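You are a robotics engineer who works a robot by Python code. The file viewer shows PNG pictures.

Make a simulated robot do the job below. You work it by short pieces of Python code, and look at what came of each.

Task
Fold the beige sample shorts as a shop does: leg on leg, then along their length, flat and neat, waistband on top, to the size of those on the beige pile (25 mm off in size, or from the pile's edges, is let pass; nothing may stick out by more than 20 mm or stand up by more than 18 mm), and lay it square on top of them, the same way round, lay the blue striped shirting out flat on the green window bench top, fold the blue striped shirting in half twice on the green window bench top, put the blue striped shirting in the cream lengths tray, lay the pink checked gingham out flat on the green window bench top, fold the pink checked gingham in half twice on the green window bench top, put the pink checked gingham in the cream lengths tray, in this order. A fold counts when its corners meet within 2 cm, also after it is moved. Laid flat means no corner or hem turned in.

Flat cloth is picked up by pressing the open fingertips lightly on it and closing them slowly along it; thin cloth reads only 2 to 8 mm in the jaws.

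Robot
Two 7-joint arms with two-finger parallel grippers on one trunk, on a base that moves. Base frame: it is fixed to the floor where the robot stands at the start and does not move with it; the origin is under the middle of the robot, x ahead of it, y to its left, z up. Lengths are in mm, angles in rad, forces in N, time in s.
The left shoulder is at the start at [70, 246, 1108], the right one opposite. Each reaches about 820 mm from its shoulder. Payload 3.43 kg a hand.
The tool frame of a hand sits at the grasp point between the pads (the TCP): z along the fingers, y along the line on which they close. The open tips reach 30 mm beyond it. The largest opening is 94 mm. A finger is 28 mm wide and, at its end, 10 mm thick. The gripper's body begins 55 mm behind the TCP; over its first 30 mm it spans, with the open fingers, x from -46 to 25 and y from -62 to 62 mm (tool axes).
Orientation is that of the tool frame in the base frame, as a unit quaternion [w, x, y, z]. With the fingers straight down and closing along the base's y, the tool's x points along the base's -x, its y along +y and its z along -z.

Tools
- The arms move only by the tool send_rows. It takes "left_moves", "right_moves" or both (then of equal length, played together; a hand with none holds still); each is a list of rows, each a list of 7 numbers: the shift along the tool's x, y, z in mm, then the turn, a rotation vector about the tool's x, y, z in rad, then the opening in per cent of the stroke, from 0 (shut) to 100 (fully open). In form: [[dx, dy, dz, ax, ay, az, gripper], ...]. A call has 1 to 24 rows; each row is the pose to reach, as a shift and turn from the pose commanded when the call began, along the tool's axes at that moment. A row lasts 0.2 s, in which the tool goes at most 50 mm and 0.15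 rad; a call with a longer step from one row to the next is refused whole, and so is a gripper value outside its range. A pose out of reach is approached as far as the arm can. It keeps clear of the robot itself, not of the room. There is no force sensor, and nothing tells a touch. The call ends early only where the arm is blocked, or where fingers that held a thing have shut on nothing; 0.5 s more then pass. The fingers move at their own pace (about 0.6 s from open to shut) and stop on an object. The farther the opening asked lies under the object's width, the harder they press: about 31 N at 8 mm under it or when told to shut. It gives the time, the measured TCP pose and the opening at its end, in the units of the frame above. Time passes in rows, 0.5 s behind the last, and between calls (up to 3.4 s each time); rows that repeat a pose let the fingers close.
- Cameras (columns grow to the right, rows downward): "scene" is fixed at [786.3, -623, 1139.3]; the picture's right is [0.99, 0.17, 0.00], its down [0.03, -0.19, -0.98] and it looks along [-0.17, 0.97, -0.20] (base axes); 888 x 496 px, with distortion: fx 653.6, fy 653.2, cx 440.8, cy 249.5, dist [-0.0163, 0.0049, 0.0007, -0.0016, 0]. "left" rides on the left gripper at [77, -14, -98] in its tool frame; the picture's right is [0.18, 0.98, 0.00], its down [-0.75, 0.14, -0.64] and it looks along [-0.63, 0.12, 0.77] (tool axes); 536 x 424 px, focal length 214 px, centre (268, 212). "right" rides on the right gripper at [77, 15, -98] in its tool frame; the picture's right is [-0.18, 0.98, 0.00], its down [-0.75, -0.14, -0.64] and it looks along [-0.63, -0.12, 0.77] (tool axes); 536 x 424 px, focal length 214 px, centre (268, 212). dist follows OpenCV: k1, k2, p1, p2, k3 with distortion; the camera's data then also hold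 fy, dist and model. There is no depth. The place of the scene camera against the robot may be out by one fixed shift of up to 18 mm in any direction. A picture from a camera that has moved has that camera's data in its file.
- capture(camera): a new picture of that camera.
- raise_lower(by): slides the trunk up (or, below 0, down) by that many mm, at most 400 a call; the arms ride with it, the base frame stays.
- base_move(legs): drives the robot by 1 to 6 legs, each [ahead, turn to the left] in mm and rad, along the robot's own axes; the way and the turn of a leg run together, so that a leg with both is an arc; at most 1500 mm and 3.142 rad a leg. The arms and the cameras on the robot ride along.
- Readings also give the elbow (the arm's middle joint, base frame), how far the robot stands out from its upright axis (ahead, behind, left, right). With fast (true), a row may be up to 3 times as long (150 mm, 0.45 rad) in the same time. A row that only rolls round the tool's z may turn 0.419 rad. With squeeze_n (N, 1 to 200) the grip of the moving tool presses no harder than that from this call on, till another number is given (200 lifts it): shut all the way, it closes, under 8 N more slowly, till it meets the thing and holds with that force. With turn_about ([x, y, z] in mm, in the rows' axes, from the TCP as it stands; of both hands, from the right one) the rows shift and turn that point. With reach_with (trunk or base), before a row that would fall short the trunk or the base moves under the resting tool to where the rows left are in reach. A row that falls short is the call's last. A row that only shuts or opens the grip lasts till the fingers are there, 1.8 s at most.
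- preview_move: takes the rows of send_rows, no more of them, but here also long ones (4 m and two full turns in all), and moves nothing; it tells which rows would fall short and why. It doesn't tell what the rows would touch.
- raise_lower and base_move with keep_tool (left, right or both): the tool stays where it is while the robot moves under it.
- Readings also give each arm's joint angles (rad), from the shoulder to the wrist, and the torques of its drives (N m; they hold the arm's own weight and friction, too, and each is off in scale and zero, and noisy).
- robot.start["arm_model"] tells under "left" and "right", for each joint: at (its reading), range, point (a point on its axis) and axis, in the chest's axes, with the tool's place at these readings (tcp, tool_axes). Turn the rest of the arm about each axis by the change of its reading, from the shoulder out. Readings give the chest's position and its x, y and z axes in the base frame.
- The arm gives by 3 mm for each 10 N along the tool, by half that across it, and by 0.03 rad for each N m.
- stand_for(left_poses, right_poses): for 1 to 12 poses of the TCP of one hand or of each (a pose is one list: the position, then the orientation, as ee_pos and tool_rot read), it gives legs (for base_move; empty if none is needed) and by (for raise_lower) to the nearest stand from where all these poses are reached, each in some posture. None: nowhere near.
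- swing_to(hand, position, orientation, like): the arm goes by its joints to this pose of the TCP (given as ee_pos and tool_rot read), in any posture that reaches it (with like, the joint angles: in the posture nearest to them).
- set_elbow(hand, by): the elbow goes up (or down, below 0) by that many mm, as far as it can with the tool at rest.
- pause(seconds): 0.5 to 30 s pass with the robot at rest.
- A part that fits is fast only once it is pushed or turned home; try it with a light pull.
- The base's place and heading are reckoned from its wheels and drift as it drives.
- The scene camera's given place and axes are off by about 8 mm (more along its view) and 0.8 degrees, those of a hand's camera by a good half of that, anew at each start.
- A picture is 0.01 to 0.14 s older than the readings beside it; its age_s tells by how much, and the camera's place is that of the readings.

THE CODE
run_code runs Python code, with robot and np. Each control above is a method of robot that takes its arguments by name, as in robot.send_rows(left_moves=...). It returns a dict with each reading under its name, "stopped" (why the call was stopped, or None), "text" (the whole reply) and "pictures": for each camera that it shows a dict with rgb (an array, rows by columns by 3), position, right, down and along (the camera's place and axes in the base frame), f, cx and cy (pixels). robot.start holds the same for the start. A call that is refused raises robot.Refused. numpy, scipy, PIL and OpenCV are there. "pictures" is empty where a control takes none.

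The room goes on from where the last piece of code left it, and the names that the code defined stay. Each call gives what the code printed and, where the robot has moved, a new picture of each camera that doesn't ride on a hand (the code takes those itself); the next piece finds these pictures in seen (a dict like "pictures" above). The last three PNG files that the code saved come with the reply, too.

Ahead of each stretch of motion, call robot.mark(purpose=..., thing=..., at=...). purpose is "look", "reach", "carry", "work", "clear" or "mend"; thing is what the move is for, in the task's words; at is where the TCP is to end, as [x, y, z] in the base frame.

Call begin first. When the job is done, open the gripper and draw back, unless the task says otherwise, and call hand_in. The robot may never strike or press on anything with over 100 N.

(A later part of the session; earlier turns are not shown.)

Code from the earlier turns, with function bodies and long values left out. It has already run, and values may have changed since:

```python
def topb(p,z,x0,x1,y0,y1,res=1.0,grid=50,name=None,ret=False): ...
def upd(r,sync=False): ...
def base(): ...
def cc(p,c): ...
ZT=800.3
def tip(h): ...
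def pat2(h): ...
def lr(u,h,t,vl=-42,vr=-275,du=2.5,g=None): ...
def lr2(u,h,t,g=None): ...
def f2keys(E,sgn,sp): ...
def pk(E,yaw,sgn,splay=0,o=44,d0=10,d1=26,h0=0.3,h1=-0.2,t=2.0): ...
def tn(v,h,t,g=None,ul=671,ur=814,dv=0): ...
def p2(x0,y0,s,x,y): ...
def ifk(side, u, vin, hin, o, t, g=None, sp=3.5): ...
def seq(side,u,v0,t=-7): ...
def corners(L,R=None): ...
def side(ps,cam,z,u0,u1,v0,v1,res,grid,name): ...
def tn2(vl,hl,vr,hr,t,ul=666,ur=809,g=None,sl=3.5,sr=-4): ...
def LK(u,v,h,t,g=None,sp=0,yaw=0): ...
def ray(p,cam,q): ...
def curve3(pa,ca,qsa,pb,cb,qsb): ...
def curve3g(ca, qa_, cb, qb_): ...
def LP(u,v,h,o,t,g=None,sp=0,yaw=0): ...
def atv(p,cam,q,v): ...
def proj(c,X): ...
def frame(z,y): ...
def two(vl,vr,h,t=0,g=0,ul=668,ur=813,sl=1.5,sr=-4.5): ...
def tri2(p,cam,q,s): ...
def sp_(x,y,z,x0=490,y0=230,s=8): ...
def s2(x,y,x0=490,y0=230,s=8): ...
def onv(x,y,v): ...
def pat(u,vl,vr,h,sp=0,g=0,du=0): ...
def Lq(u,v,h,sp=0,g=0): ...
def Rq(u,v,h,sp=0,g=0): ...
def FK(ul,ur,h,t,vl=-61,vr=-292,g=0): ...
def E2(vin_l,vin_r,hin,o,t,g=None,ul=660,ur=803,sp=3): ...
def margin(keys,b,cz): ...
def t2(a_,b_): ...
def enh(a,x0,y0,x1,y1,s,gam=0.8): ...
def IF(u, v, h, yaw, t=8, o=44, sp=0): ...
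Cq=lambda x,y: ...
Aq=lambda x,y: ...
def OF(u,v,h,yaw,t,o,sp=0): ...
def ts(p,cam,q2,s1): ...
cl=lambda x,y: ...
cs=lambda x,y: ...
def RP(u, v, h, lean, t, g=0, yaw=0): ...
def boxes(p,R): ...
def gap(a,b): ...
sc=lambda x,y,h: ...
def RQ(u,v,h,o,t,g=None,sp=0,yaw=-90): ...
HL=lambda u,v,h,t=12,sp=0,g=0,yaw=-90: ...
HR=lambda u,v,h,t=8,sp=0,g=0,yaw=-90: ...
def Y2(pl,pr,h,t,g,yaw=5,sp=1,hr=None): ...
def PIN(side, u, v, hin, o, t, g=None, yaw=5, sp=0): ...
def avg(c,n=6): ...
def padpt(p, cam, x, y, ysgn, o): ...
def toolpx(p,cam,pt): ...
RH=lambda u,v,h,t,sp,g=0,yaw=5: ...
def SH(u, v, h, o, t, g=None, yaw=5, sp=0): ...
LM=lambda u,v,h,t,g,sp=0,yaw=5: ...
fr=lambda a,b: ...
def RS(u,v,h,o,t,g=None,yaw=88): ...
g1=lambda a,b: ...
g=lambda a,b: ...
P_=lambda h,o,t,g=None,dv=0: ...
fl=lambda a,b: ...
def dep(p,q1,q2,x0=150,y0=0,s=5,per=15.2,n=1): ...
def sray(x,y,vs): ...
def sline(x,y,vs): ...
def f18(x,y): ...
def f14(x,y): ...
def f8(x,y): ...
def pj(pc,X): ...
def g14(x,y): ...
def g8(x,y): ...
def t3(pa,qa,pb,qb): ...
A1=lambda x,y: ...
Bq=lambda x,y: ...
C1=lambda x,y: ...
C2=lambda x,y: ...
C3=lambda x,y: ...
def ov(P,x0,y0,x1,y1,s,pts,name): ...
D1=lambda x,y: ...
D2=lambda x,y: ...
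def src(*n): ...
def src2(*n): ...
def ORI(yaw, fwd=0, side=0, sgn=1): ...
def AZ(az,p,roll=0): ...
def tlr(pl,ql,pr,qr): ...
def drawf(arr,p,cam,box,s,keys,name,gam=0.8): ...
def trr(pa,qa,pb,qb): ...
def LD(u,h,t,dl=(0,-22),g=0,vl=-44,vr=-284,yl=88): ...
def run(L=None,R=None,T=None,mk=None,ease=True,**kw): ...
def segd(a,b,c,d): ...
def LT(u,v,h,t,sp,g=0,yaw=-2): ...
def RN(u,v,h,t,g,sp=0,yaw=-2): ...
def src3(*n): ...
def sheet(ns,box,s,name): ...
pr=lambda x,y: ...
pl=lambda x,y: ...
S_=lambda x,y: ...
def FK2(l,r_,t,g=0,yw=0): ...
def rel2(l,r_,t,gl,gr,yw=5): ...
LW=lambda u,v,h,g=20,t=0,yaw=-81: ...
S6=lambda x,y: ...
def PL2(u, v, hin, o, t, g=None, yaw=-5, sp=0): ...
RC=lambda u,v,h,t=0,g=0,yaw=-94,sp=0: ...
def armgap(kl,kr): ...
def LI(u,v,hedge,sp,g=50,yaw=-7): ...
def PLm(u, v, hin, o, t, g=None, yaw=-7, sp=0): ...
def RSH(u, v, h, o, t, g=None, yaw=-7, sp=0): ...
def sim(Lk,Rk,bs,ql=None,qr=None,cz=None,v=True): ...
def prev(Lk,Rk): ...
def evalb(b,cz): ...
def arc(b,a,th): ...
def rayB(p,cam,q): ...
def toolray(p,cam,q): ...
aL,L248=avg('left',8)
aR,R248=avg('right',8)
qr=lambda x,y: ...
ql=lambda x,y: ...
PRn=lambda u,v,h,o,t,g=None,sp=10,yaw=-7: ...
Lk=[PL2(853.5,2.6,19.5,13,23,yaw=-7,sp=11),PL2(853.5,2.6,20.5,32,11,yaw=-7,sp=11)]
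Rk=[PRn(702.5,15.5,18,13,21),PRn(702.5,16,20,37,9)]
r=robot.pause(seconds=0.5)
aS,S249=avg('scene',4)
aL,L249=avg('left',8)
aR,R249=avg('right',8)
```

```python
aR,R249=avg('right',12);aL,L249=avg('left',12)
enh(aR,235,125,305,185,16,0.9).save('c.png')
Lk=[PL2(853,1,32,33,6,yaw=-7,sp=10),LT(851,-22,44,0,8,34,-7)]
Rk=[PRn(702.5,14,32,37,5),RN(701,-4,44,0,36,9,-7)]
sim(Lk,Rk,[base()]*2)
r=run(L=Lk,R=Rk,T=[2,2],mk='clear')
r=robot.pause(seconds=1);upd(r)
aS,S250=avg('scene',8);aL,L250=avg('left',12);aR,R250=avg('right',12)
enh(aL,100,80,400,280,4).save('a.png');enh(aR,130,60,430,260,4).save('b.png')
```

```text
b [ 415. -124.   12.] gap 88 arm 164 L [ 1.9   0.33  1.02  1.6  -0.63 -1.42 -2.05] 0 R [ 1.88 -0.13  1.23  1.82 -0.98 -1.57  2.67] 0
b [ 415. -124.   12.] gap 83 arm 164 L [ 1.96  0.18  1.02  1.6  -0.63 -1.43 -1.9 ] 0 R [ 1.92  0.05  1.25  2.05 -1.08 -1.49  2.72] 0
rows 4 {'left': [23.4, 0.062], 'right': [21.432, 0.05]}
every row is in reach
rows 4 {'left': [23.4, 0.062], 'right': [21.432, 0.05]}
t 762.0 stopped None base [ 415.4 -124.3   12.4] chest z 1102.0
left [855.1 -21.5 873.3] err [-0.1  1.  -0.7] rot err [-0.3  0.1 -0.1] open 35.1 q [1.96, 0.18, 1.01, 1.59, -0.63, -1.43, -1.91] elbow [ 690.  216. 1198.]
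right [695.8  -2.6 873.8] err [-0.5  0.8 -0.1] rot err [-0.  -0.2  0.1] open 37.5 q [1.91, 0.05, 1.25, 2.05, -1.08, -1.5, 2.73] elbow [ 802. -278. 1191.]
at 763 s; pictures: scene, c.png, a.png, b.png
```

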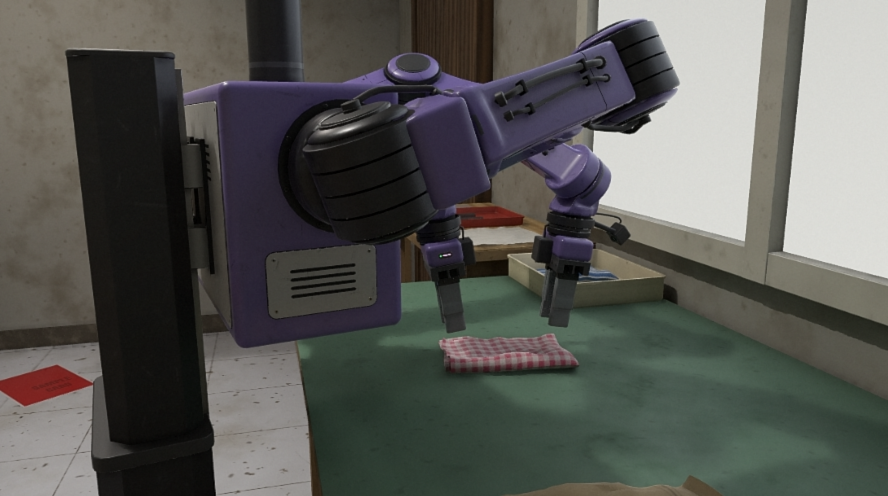

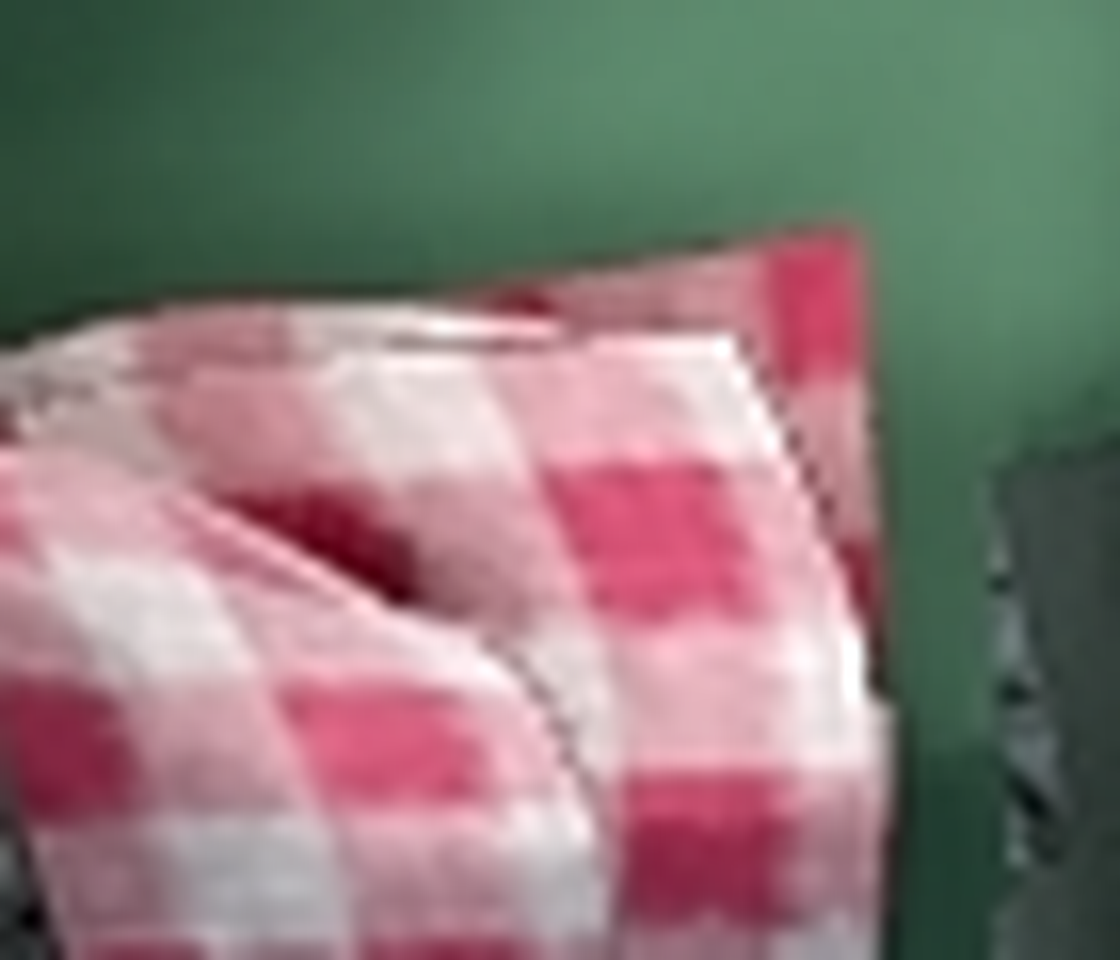

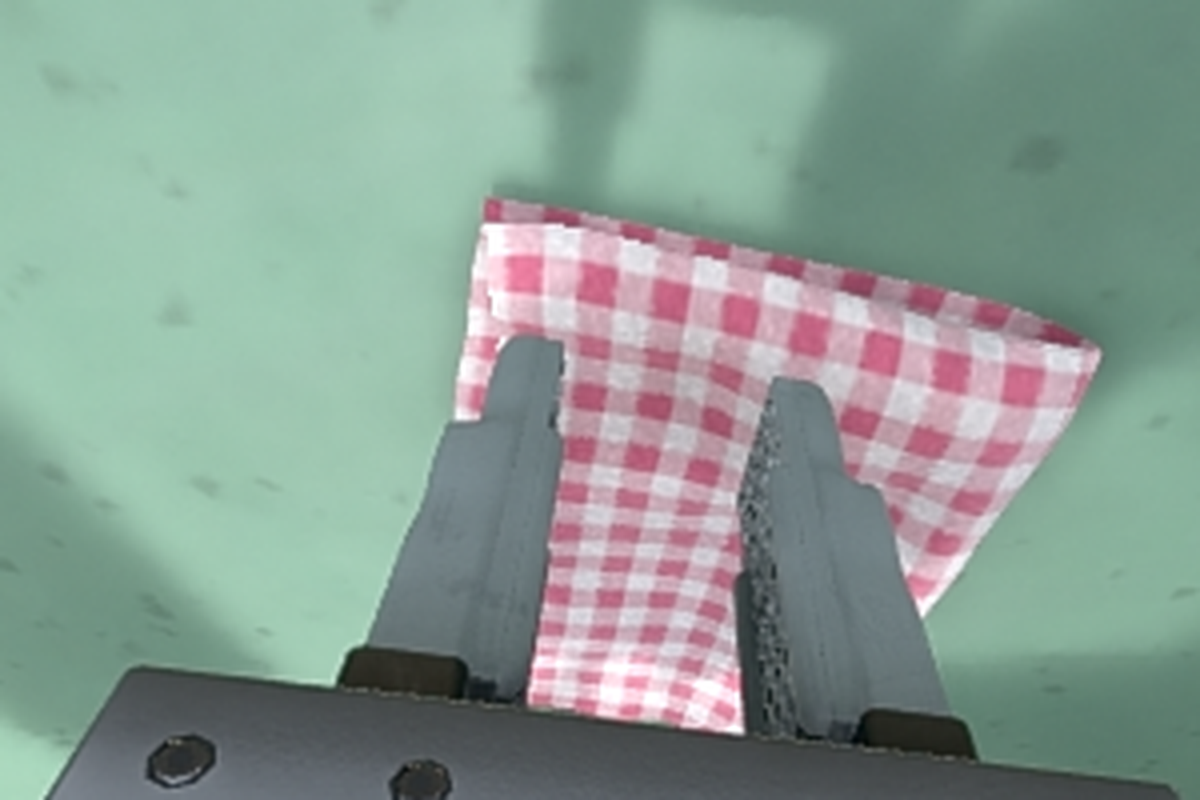

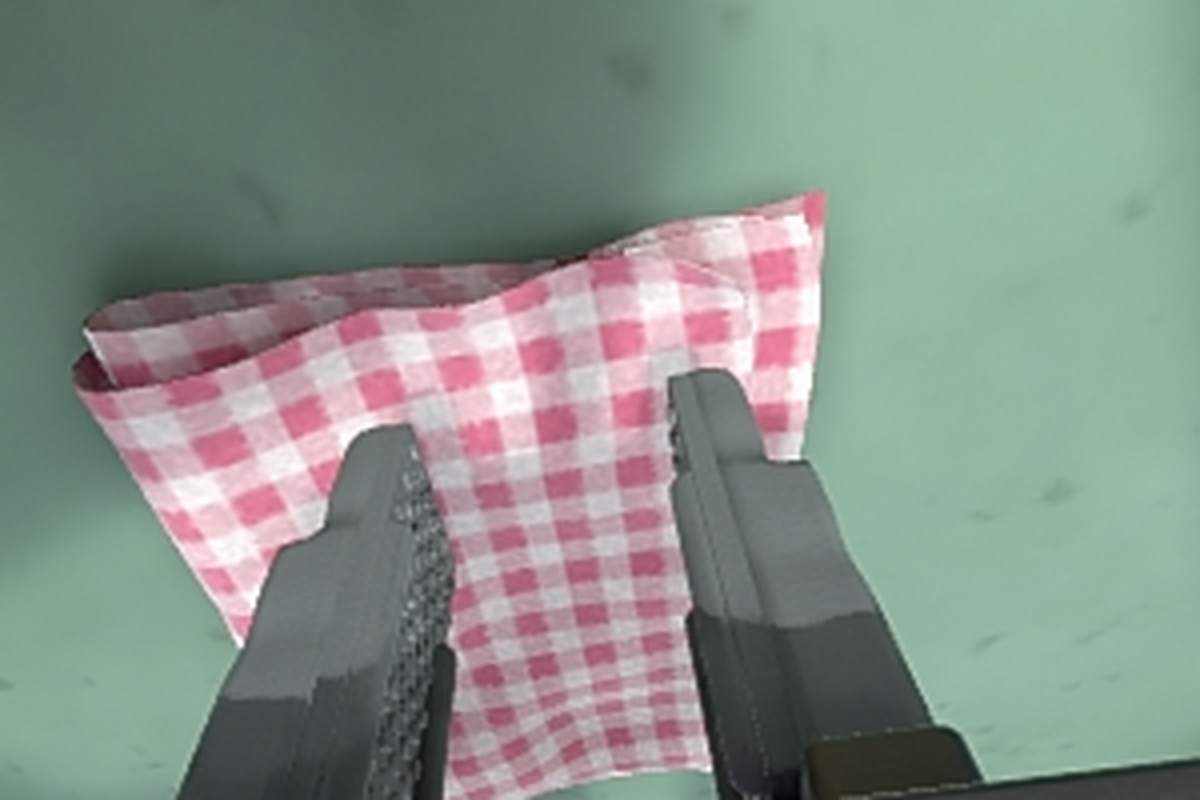

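```python
enh(aR,290,95,345,150,18,0.9).save('a.png');enh(aS,432,328,480,380,18).save('b.png')
qa=lambda x,y:p2(235,125,16,x,y);qb=lambda x,y:p2(130,60,4,x,y)
for nm,a,b in[('NL',(862,226),(825,190)),('FR',(735,337),(803,211)),('NR',(487,640),(742,291))]:
    print(nm,trr(R249,qa(*a),R250,qb(*b)))
for nm,a,b in[('lower tube',p2(150,80,5,590,374),p2(100,80,4,486,198)),('upper tube',p2(150,80,5,607,420),p2(100,80,4,482,226))]:
    print(nm,t3(L249,a,L250,b))
topb(cc(R250,'right'),ZT+8,640,900,-140,80,0.25,20,'c')
```

```text
NL (array([691.7,  49.8,  -1.7]), [0.0, 0.0])
FR (array([691.9,  45. ,   3.5]), [0.3, 0.3])
NR (array([700.5,  32.7,   7.8]), [0.3, 0.3])
lower tube (array([ 8.696e+02,  1.260e+01, -1.000e-01]), [0.3, 0.3])
upper tube (array([869.1,  11.7,   9.7]), [0.3, 0.3])
at 763 s; pictures: a.png, b.png, c.png
```

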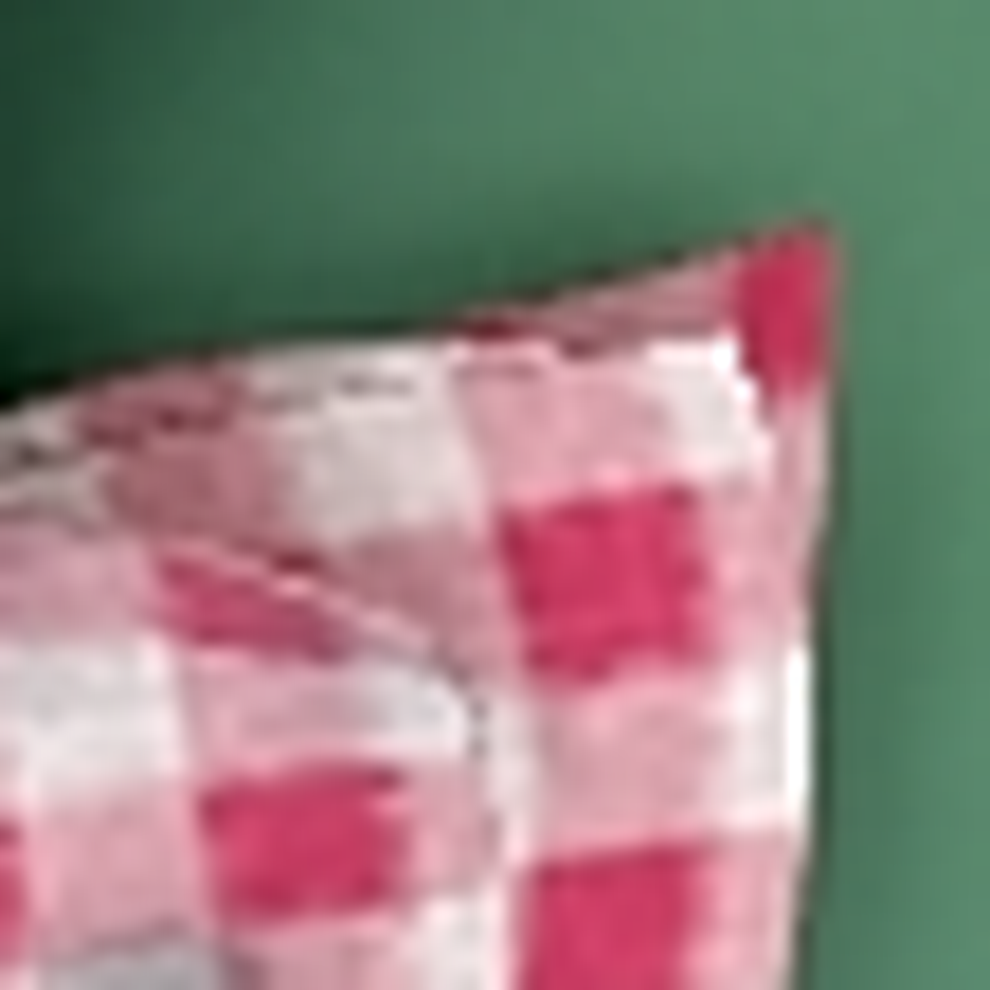

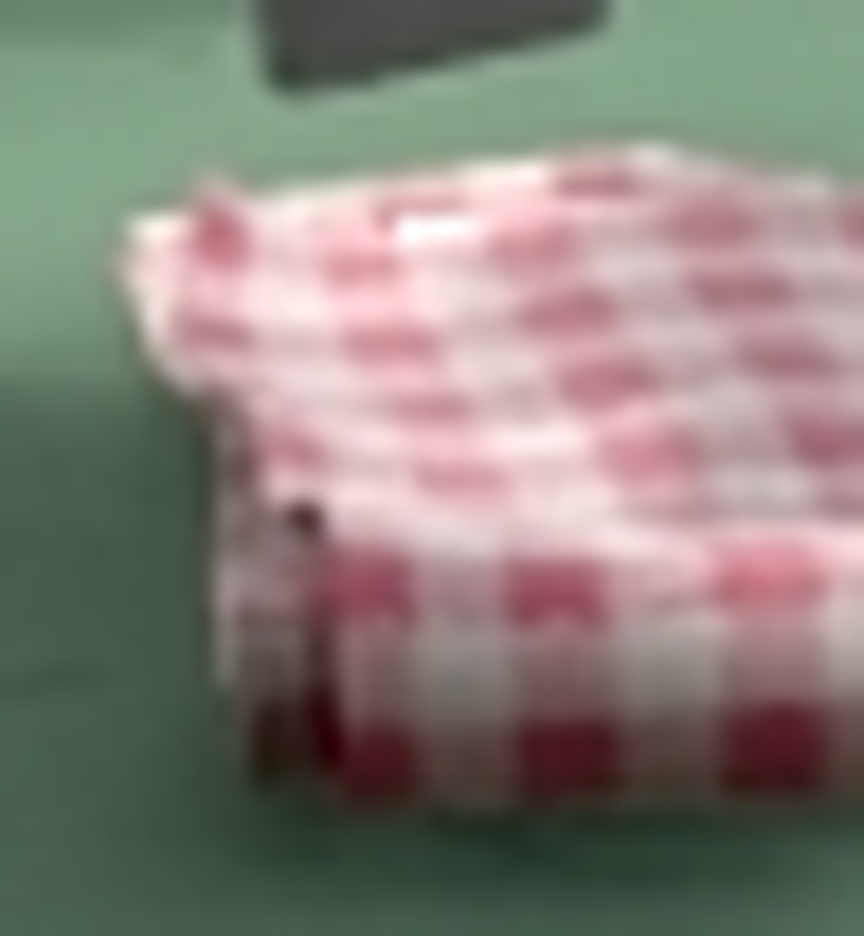

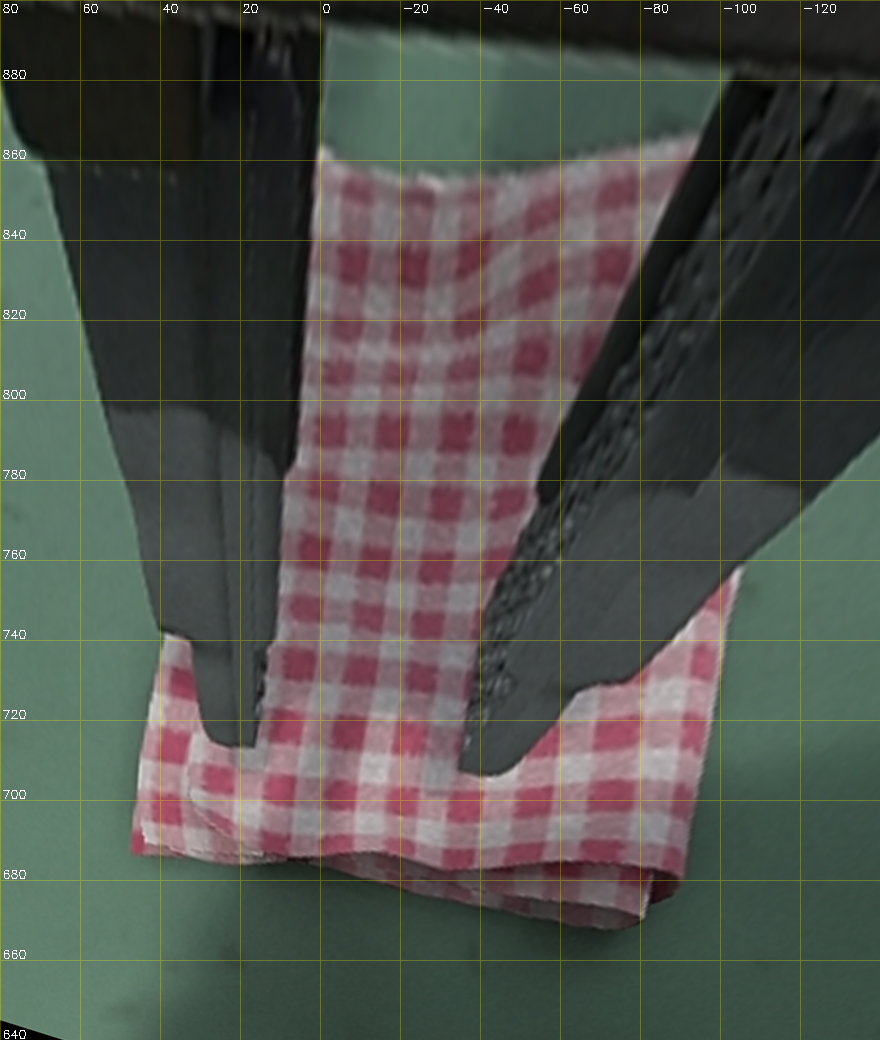

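```python
aR249=R249['rgb'].astype(float)
enh(aR249,100,130,300,210,7,0.8).save('a.png');enh(aR,135,105,335,185,7,0.8).save('b.png')
```

```text
at 763 s; pictures: a.png, b.png
```

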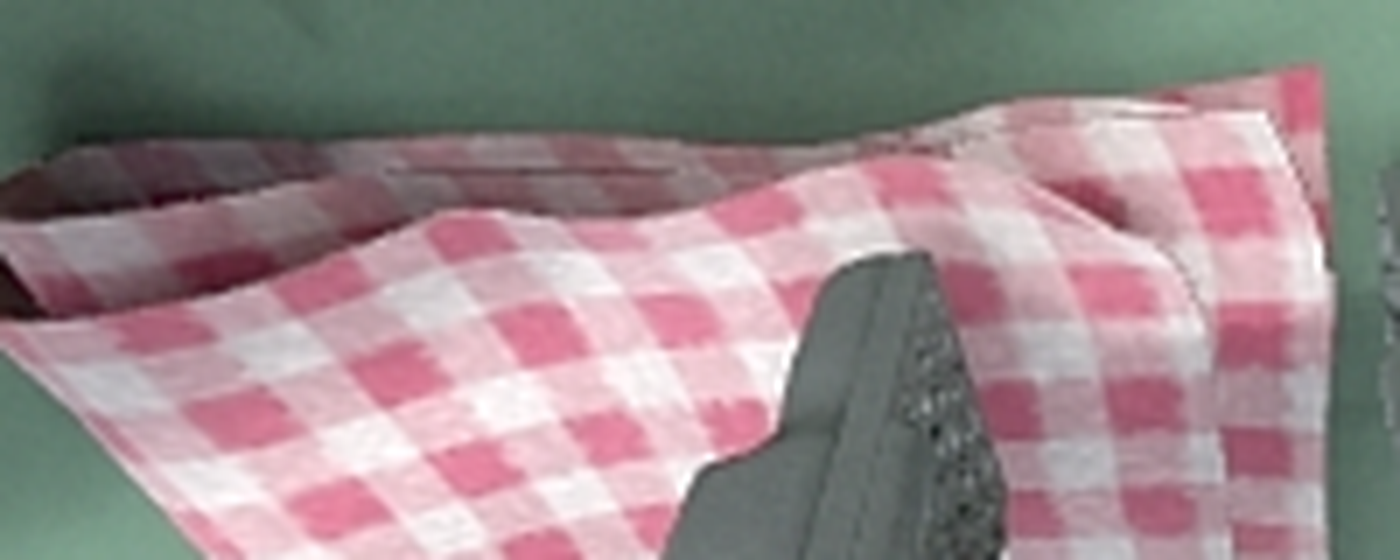

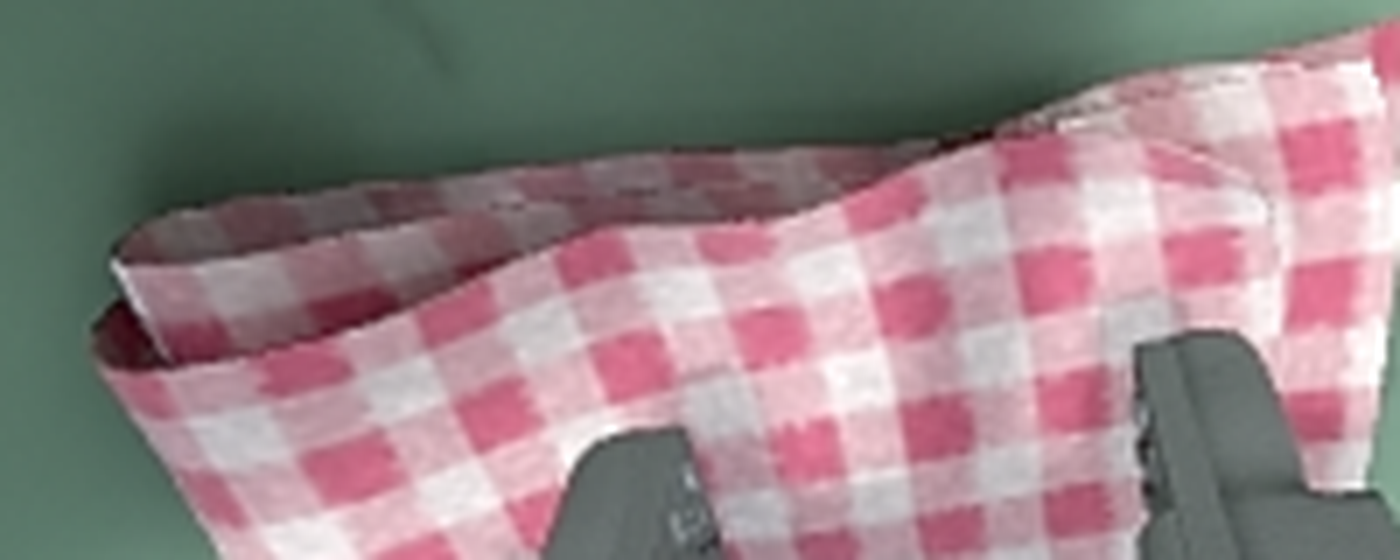

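```python
qa=lambda x,y:p2(100,130,7,x,y);qb=lambda x,y:p2(135,105,7,x,y)
for nm,a,b in[('e1',(165,332),(307,370)),('e2',(320,288),(456,314)),('e3',(470,232),(592,253)),('e4',(608,233),(735,243)),('e5',(755,205),(886,204)),('e6',(905,178),(1035,158)),
 ('r1',(250,418),(350,467)),('r2',(400,372),(492,412)),('r3',(545,335),(633,365)),('r4',(675,320),(770,336)),('r7',(1113,290),(1203,257)),('FRc',(1228,198),(1318,153)),('NR',(1163,247),(1255,187)),('NL',(1322,63),(1418,18))]:
    print(nm,trr(R249,qa(*a),R250,qb(*b)))
```

```text
e1 (array([682. , -62.5,  19.4]), [0.0, 0.0])
e2 (array([683.8, -47.8,  14.1]), [0.1, 0.1])
e3 (array([685.5, -34.4,   7.1]), [0.1, 0.1])
e4 (array([688.6, -19.9,   7.4]), [0.1, 0.1])
e5 (array([689.6,  -4.1,   6.7]), [0.3, 0.3])
e6 (array([689.8,  11.5,   6.4]), [0.2, 0.2])
r1 (array([696. , -67.4,  16.3]), [0.2, 0.2])
r2 (array([698.3, -52.7,   9.8]), [0.2, 0.2])
r3 (array([700.2, -37.2,   5.3]), [0.1, 0.1])
r4 (array([701.4, -21.3,   5.4]), [0.0, 0.0])
r7 (array([706.8,  25.7,   5.4]), [0.0, 0.0])
FRc (array([700.5,  39.1,   3. ]), [0.1, 0.1])
NR (array([701.4,  32.3,   6. ]), [1.0, 1.0])
NL (array([6.908e+02, 5.020e+01, 2.000e-01]), [0.3, 0.3])
at 763 s; pictures: none, as the robot has not moved
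```

```python
print(ts(R250,'right',qb(1255,187),(432+210/18-.5,328+178/18-.5)))
pinL=LI(846,-19,4.2,4,36)
Lk=[LI(847,-19.5,20,5,36),pinL,pinL,pinL,pinL]
Rk=[RN(698,-50,40,0,8,7,-7),RN(696,-73,28,0,0,6,-7),RN(696,-73,15.5,0,0,6,-7),RN(697,-62,14.5,0,0,6,-7),RN(697,-62,14.5,0,0,6,-7)]
T=[3,3,3,4,1]
sim(Lk[:4],Rk[:4],[base()]*4)
r=run(L=Lk,R=Rk,T=T,mk='mend',ease=False)
print(tip('left'),tip('right'))
aS,S251=avg('scene',8);aL,L251=avg('left',8);aR,R251=avg('right',12)
enh(aS,410,280,610,400,6).save('a.png');enh(aR,190,40,490,240,4).save('b.png');topb(cc(R251,'right'),ZT+6,640,780,-140,80,0.2,10,'c')
```

```text
(array([693.5,  31.2,  16.4]), [0.5, 0.5])
b [ 415. -124.   12.] gap 69 arm 175 L [ 1.95  0.19  0.98  1.66 -0.75 -1.32 -1.89] 0 R [ 1.92  0.2   1.22  2.21 -1.13 -1.46  2.72] 0
b [ 415. -124.   12.] gap 70 arm 183 L [ 1.93  0.19  0.97  1.67 -0.81 -1.27 -1.88] 0 R [ 1.9   0.28  1.18  2.28 -1.19 -1.44  2.72] 0
b [ 415. -124.   12.] gap 69 arm 184 L [ 1.93  0.19  0.97  1.67 -0.81 -1.27 -1.88] 0 R [ 1.87  0.26  1.16  2.27 -1.23 -1.43  2.73] 0
b [ 415. -124.   12.] gap 66 arm 178 L [ 1.93  0.19  0.97  1.67 -0.81 -1.27 -1.88] 0 R [ 1.86  0.23  1.17  2.24 -1.22 -1.43  2.72] 0
rows 14 {'left': [7.809, 0.017], 'right': [15.443, 0.012]}
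every row is in reach
rows 14 {'left': [7.809, 0.017], 'right': [15.443, 0.012]}
t 766.0 stopped None base [ 415.4 -124.3   12.4] chest z 1101.4
left [847.9 -19.2 835.5] err [-0.2  0.1  0.1] rot err [-0.1  0.3 -0.2] open 35.1 q [1.93, 0.19, 0.96, 1.66, -0.79, -1.27, -1.9] elbow [ 692.  220. 1187.]
right [694.  -61.5 844.5] err [ 0.1  0.2 -0.1] rot err [-0.  -0.1  0.1] open 0.0 q [1.87, 0.23, 1.16, 2.23, -1.22, -1.42, 2.72] elbow [ 815. -328. 1175.]
[845.7 -19.    5.3] [697.2 -61.9  14.4]
at 766 s; pictures: scene, a.png, b.png, c.png
```

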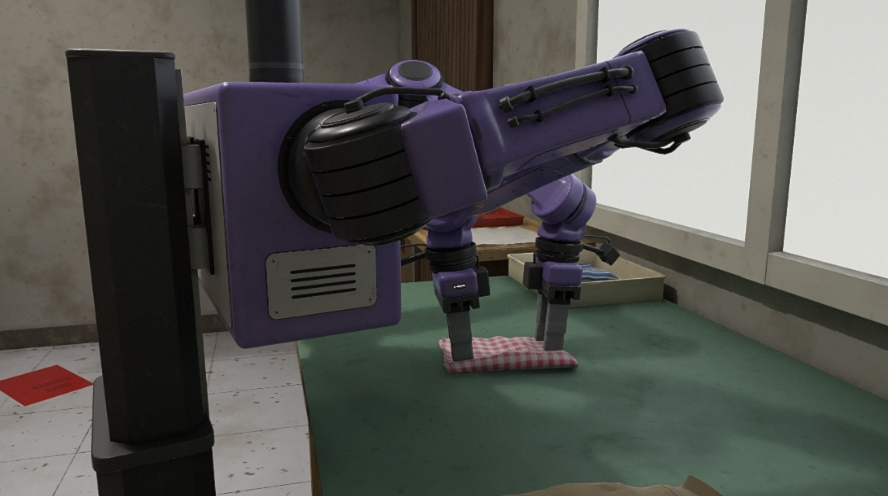

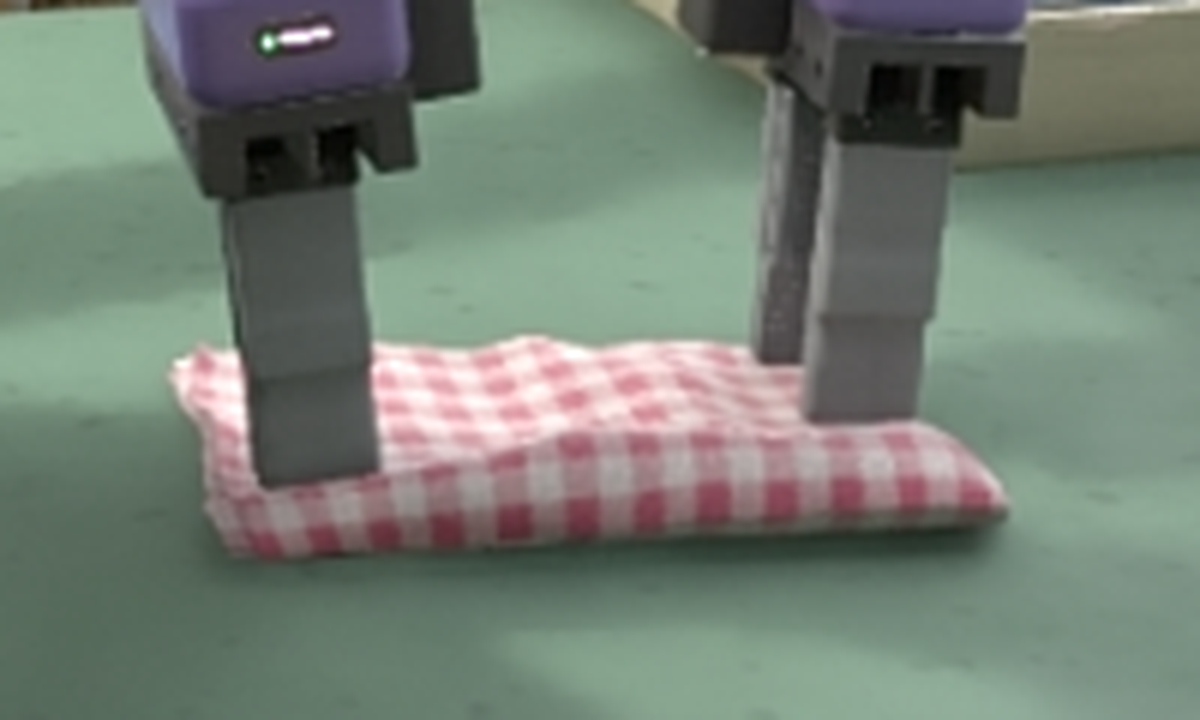

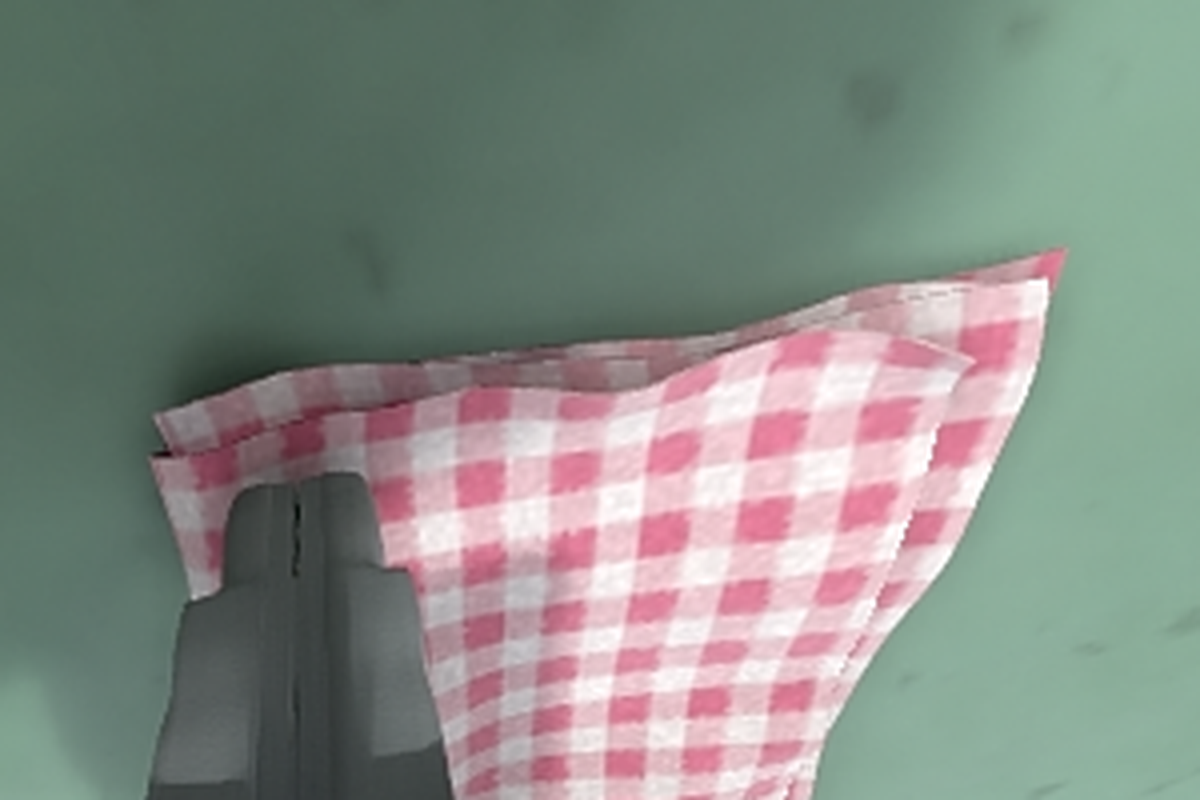

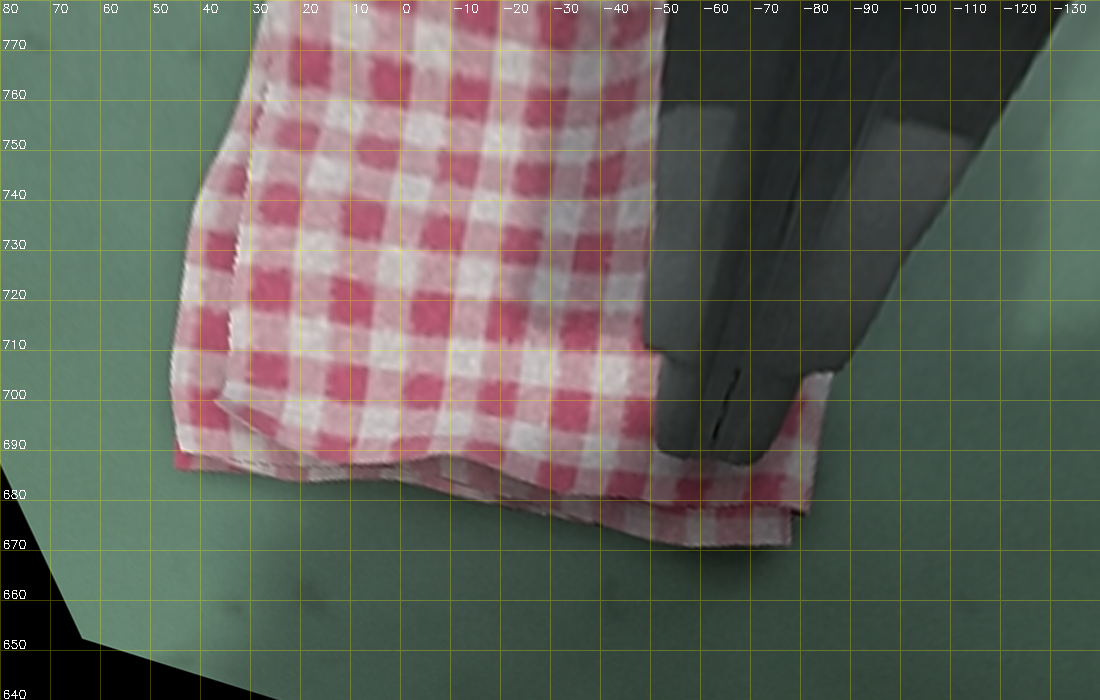

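```python
pinL=LI(846,-19,4.2,8,36)
Lk=[pinL]*4
Rk=[RN(697,-58,9.5,3,0,4,-7),RN(697.5,-46,7.4,4,0,3,-7),RN(700,0,7.2,3,0,3,-7),RN(702,27,7.0,0,0,3,-7)]
T=[2,2,5,4]
sim(Lk,Rk,[base()]*4)
r=run(L=Lk,R=Rk,T=T,mk='mend',ease=False)
print(tip('left'),tip('right'))
aS,S252=avg('scene',8);aR,R252=avg('right',12)
enh(aS,410,280,610,400,6).save('a.png');enh(aR,90,80,390,280,4).save('b.png');topb(cc(R252,'right'),ZT+6,640,780,-140,80,0.2,10,'c')
```

```text
b [ 415. -124.   12.] gap 69 arm 187 L [ 1.91  0.17  0.97  1.6  -0.71 -1.35 -1.92] 0 R [ 1.83  0.28  1.16  2.25 -1.28 -1.37  2.69] 0
b [ 415. -124.   12.] gap 66 arm 180 L [ 1.91  0.17  0.97  1.6  -0.71 -1.35 -1.92] 0 R [ 1.81  0.26  1.18  2.22 -1.29 -1.36  2.67] 0
b [ 415. -124.   12.] gap 69 arm 153 L [ 1.91  0.17  0.97  1.6  -0.71 -1.35 -1.92] 0 R [ 1.78  0.11  1.21  2.04 -1.21 -1.39  2.65] 0
b [ 415. -124.   12.] gap 70 arm 133 L [ 1.91  0.17  0.97  1.6  -0.71 -1.35 -1.92] 0 R [ 1.77 -0.    1.23  1.89 -1.11 -1.45  2.61] 0
rows 13 {'left': [1.107, 0.035], 'right': [9.318, 0.031]}
every row is in reach
rows 13 {'left': [1.107, 0.035], 'right': [9.318, 0.031]}
t 769.1 stopped None base [ 415.4 -124.3   12.4] chest z 1101.8
left [849.8 -19.5 836. ] err [-0.3  0.  -0.2] rot err [-0.2 -0.1 -0.1] open 35.1 q [1.89, 0.18, 0.99, 1.6, -0.72, -1.36, -1.92] elbow [ 696.  217. 1178.]
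right [699.9  27.1 837.6] err [-0.6 -0.1  0.3] rot err [ 0.2 -0.1 -0.2] open 0.0 q [1.78, 0.0, 1.23, 1.89, -1.11, -1.44, 2.61] elbow [ 808. -262. 1151.]
[845.7 -19.1   6. ] [701.5  27.    7.3]
at 769 s; pictures: scene, a.png, b.png, c.png
```

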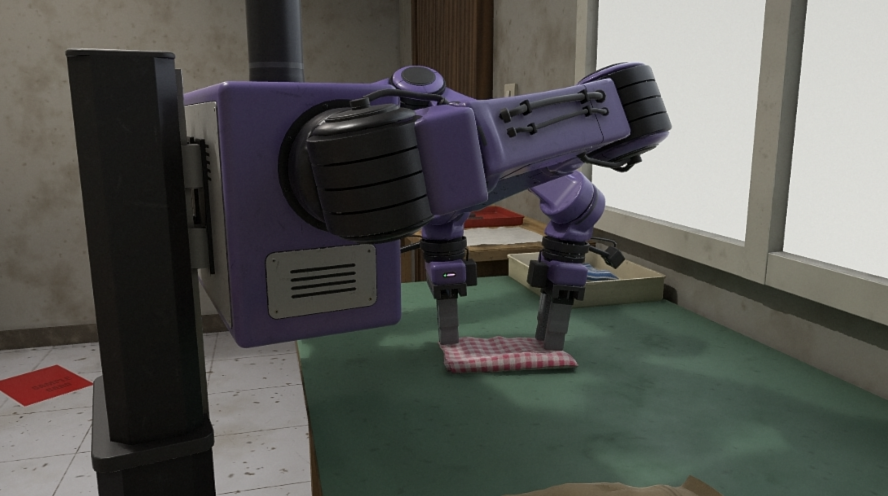

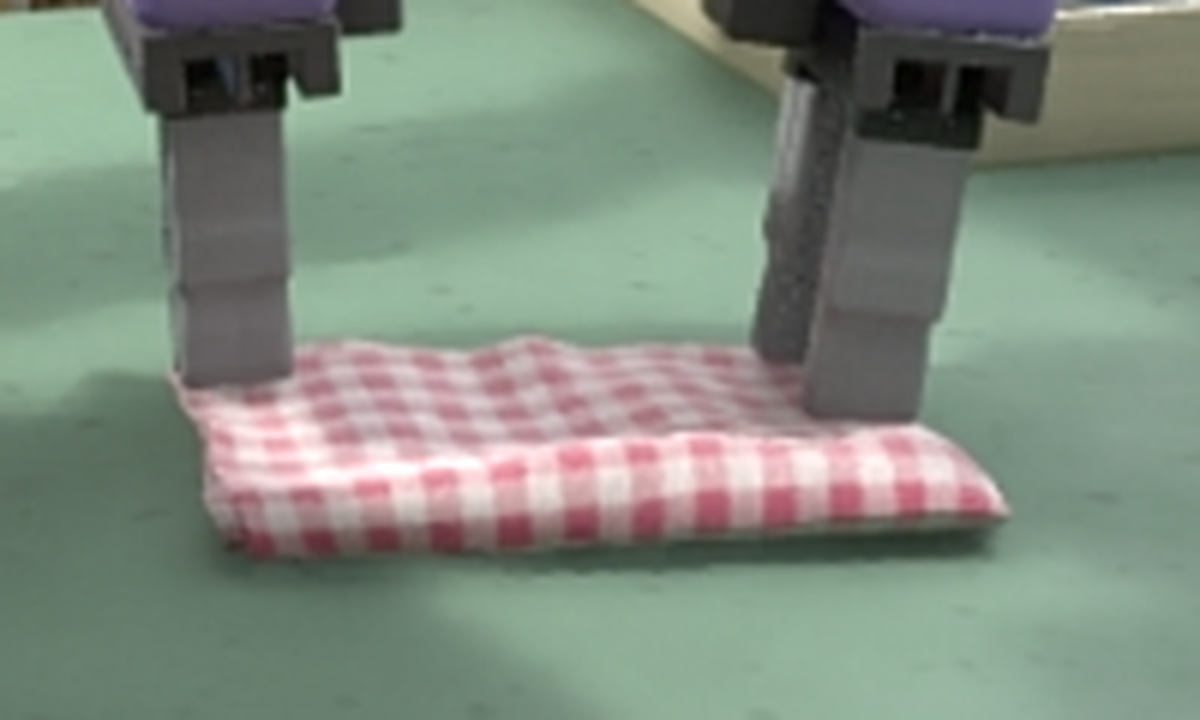

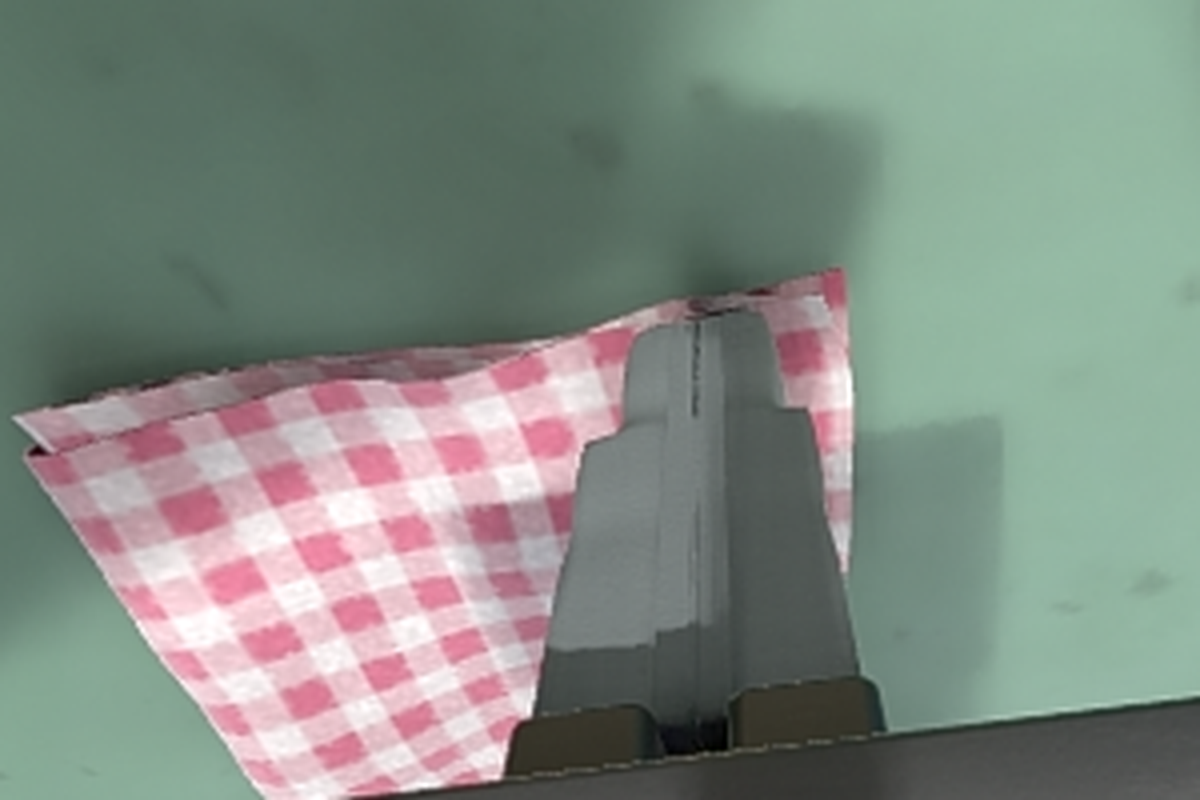

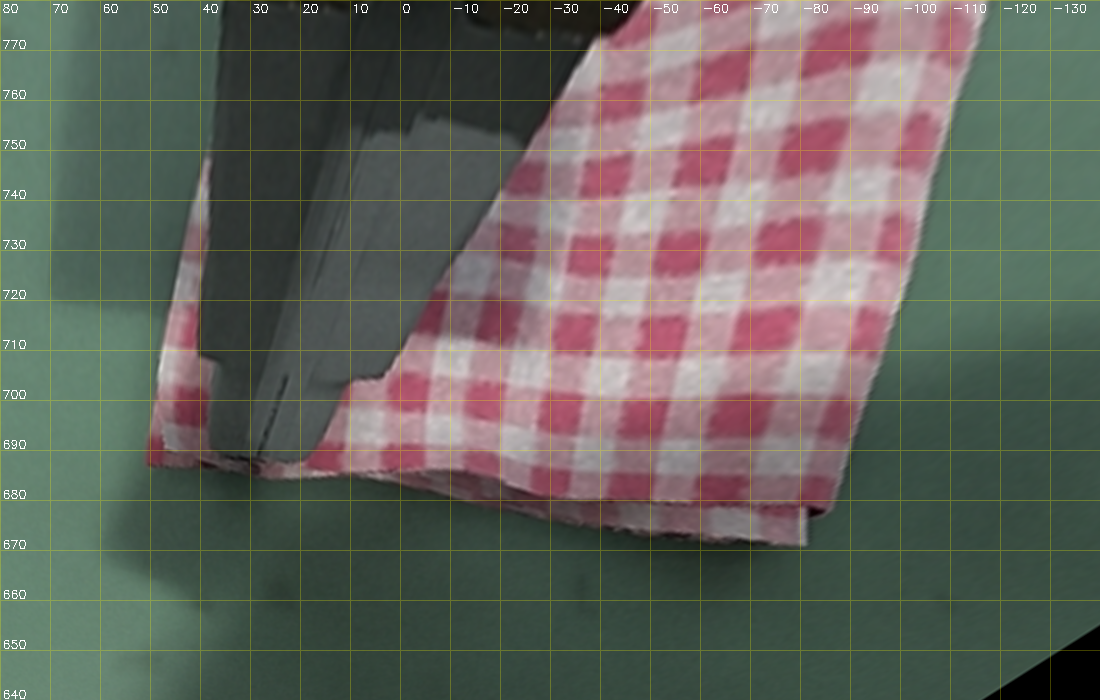

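```python
Lk=[pinL,pinL,LI(846,-19,14,8,36),LI(846,-19,30,8,36)]
Rk=[RN(701,28,5.3,0,0,5,-7),RN(701,28,5.3,0,0,5,-7),RN(701,27,16,0,0,6,-7),RN(701,5,32,0,0,8,-7)]
T=[1,3,2,2]
sim(Lk,Rk,[base()]*4)
r=run(L=Lk,R=Rk,T=T,mk='mend',ease=False)
r=robot.pause(seconds=1.5);upd(r)
print(tip('left'),tip('right'))
aS,S253=avg('scene',12);aR,R253=avg('right',12);aL,L253=avg('left',12)
enh(aS,432,328,480,380,18).save('a.png');enh(aR,270,100,350,170,14,0.9).save('b.png');enh(aL,100,80,400,280,4).save('c.png')
```

```text
b [ 415. -124.   12.] gap 75 arm 139 L [ 1.9   0.17  0.98  1.6  -0.72 -1.36 -1.91] 0 R [ 1.79 -0.03  1.22  1.89 -1.13 -1.44  2.64] 0
b [ 415. -124.   12.] gap 75 arm 139 L [ 1.9   0.17  0.98  1.6  -0.72 -1.36 -1.91] 0 R [ 1.79 -0.03  1.22  1.89 -1.13 -1.44  2.64] 0
b [ 415. -124.   12.] gap 76 arm 142 L [ 1.91  0.18  0.99  1.61 -0.7  -1.38 -1.91] 0 R [ 1.82 -0.03  1.23  1.91 -1.11 -1.46  2.66] 0
b [ 415. -124.   12.] gap 77 arm 156 L [ 1.94  0.19  1.01  1.62 -0.67 -1.41 -1.9 ] 0 R [ 1.88  0.03  1.24  2.01 -1.1  -1.48  2.71] 0
rows 8 {'left': [8.0, 0.0], 'right': [13.523, 0.035]}
every row is in reach
rows 8 {'left': [8.0, 0.0], 'right': [13.523, 0.035]}
t 771.2 stopped None base [ 415.4 -124.3   12.4] chest z 1102.6
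left [849.4 -19.2 861.5] err [-0.7  0.3 -0.5] rot err [-0.3 -0.  -0.1] open 35.1 q [1.94, 0.19, 1.0, 1.62, -0.67, -1.4, -1.91] elbow [ 691.  220. 1193.]
right [696.7   6.1 861.8] err [-0.2  0.6 -0.2] rot err [ 0.1 -0.  -0.1] open 0.0 q [1.87, 0.03, 1.24, 2.0, -1.1, -1.48, 2.7] elbow [ 804. -271. 1180.]
[845.7 -19.   31.9] [700.9   5.7  31.7]
at 773 s; pictures: scene, a.png, b.png, c.png
```

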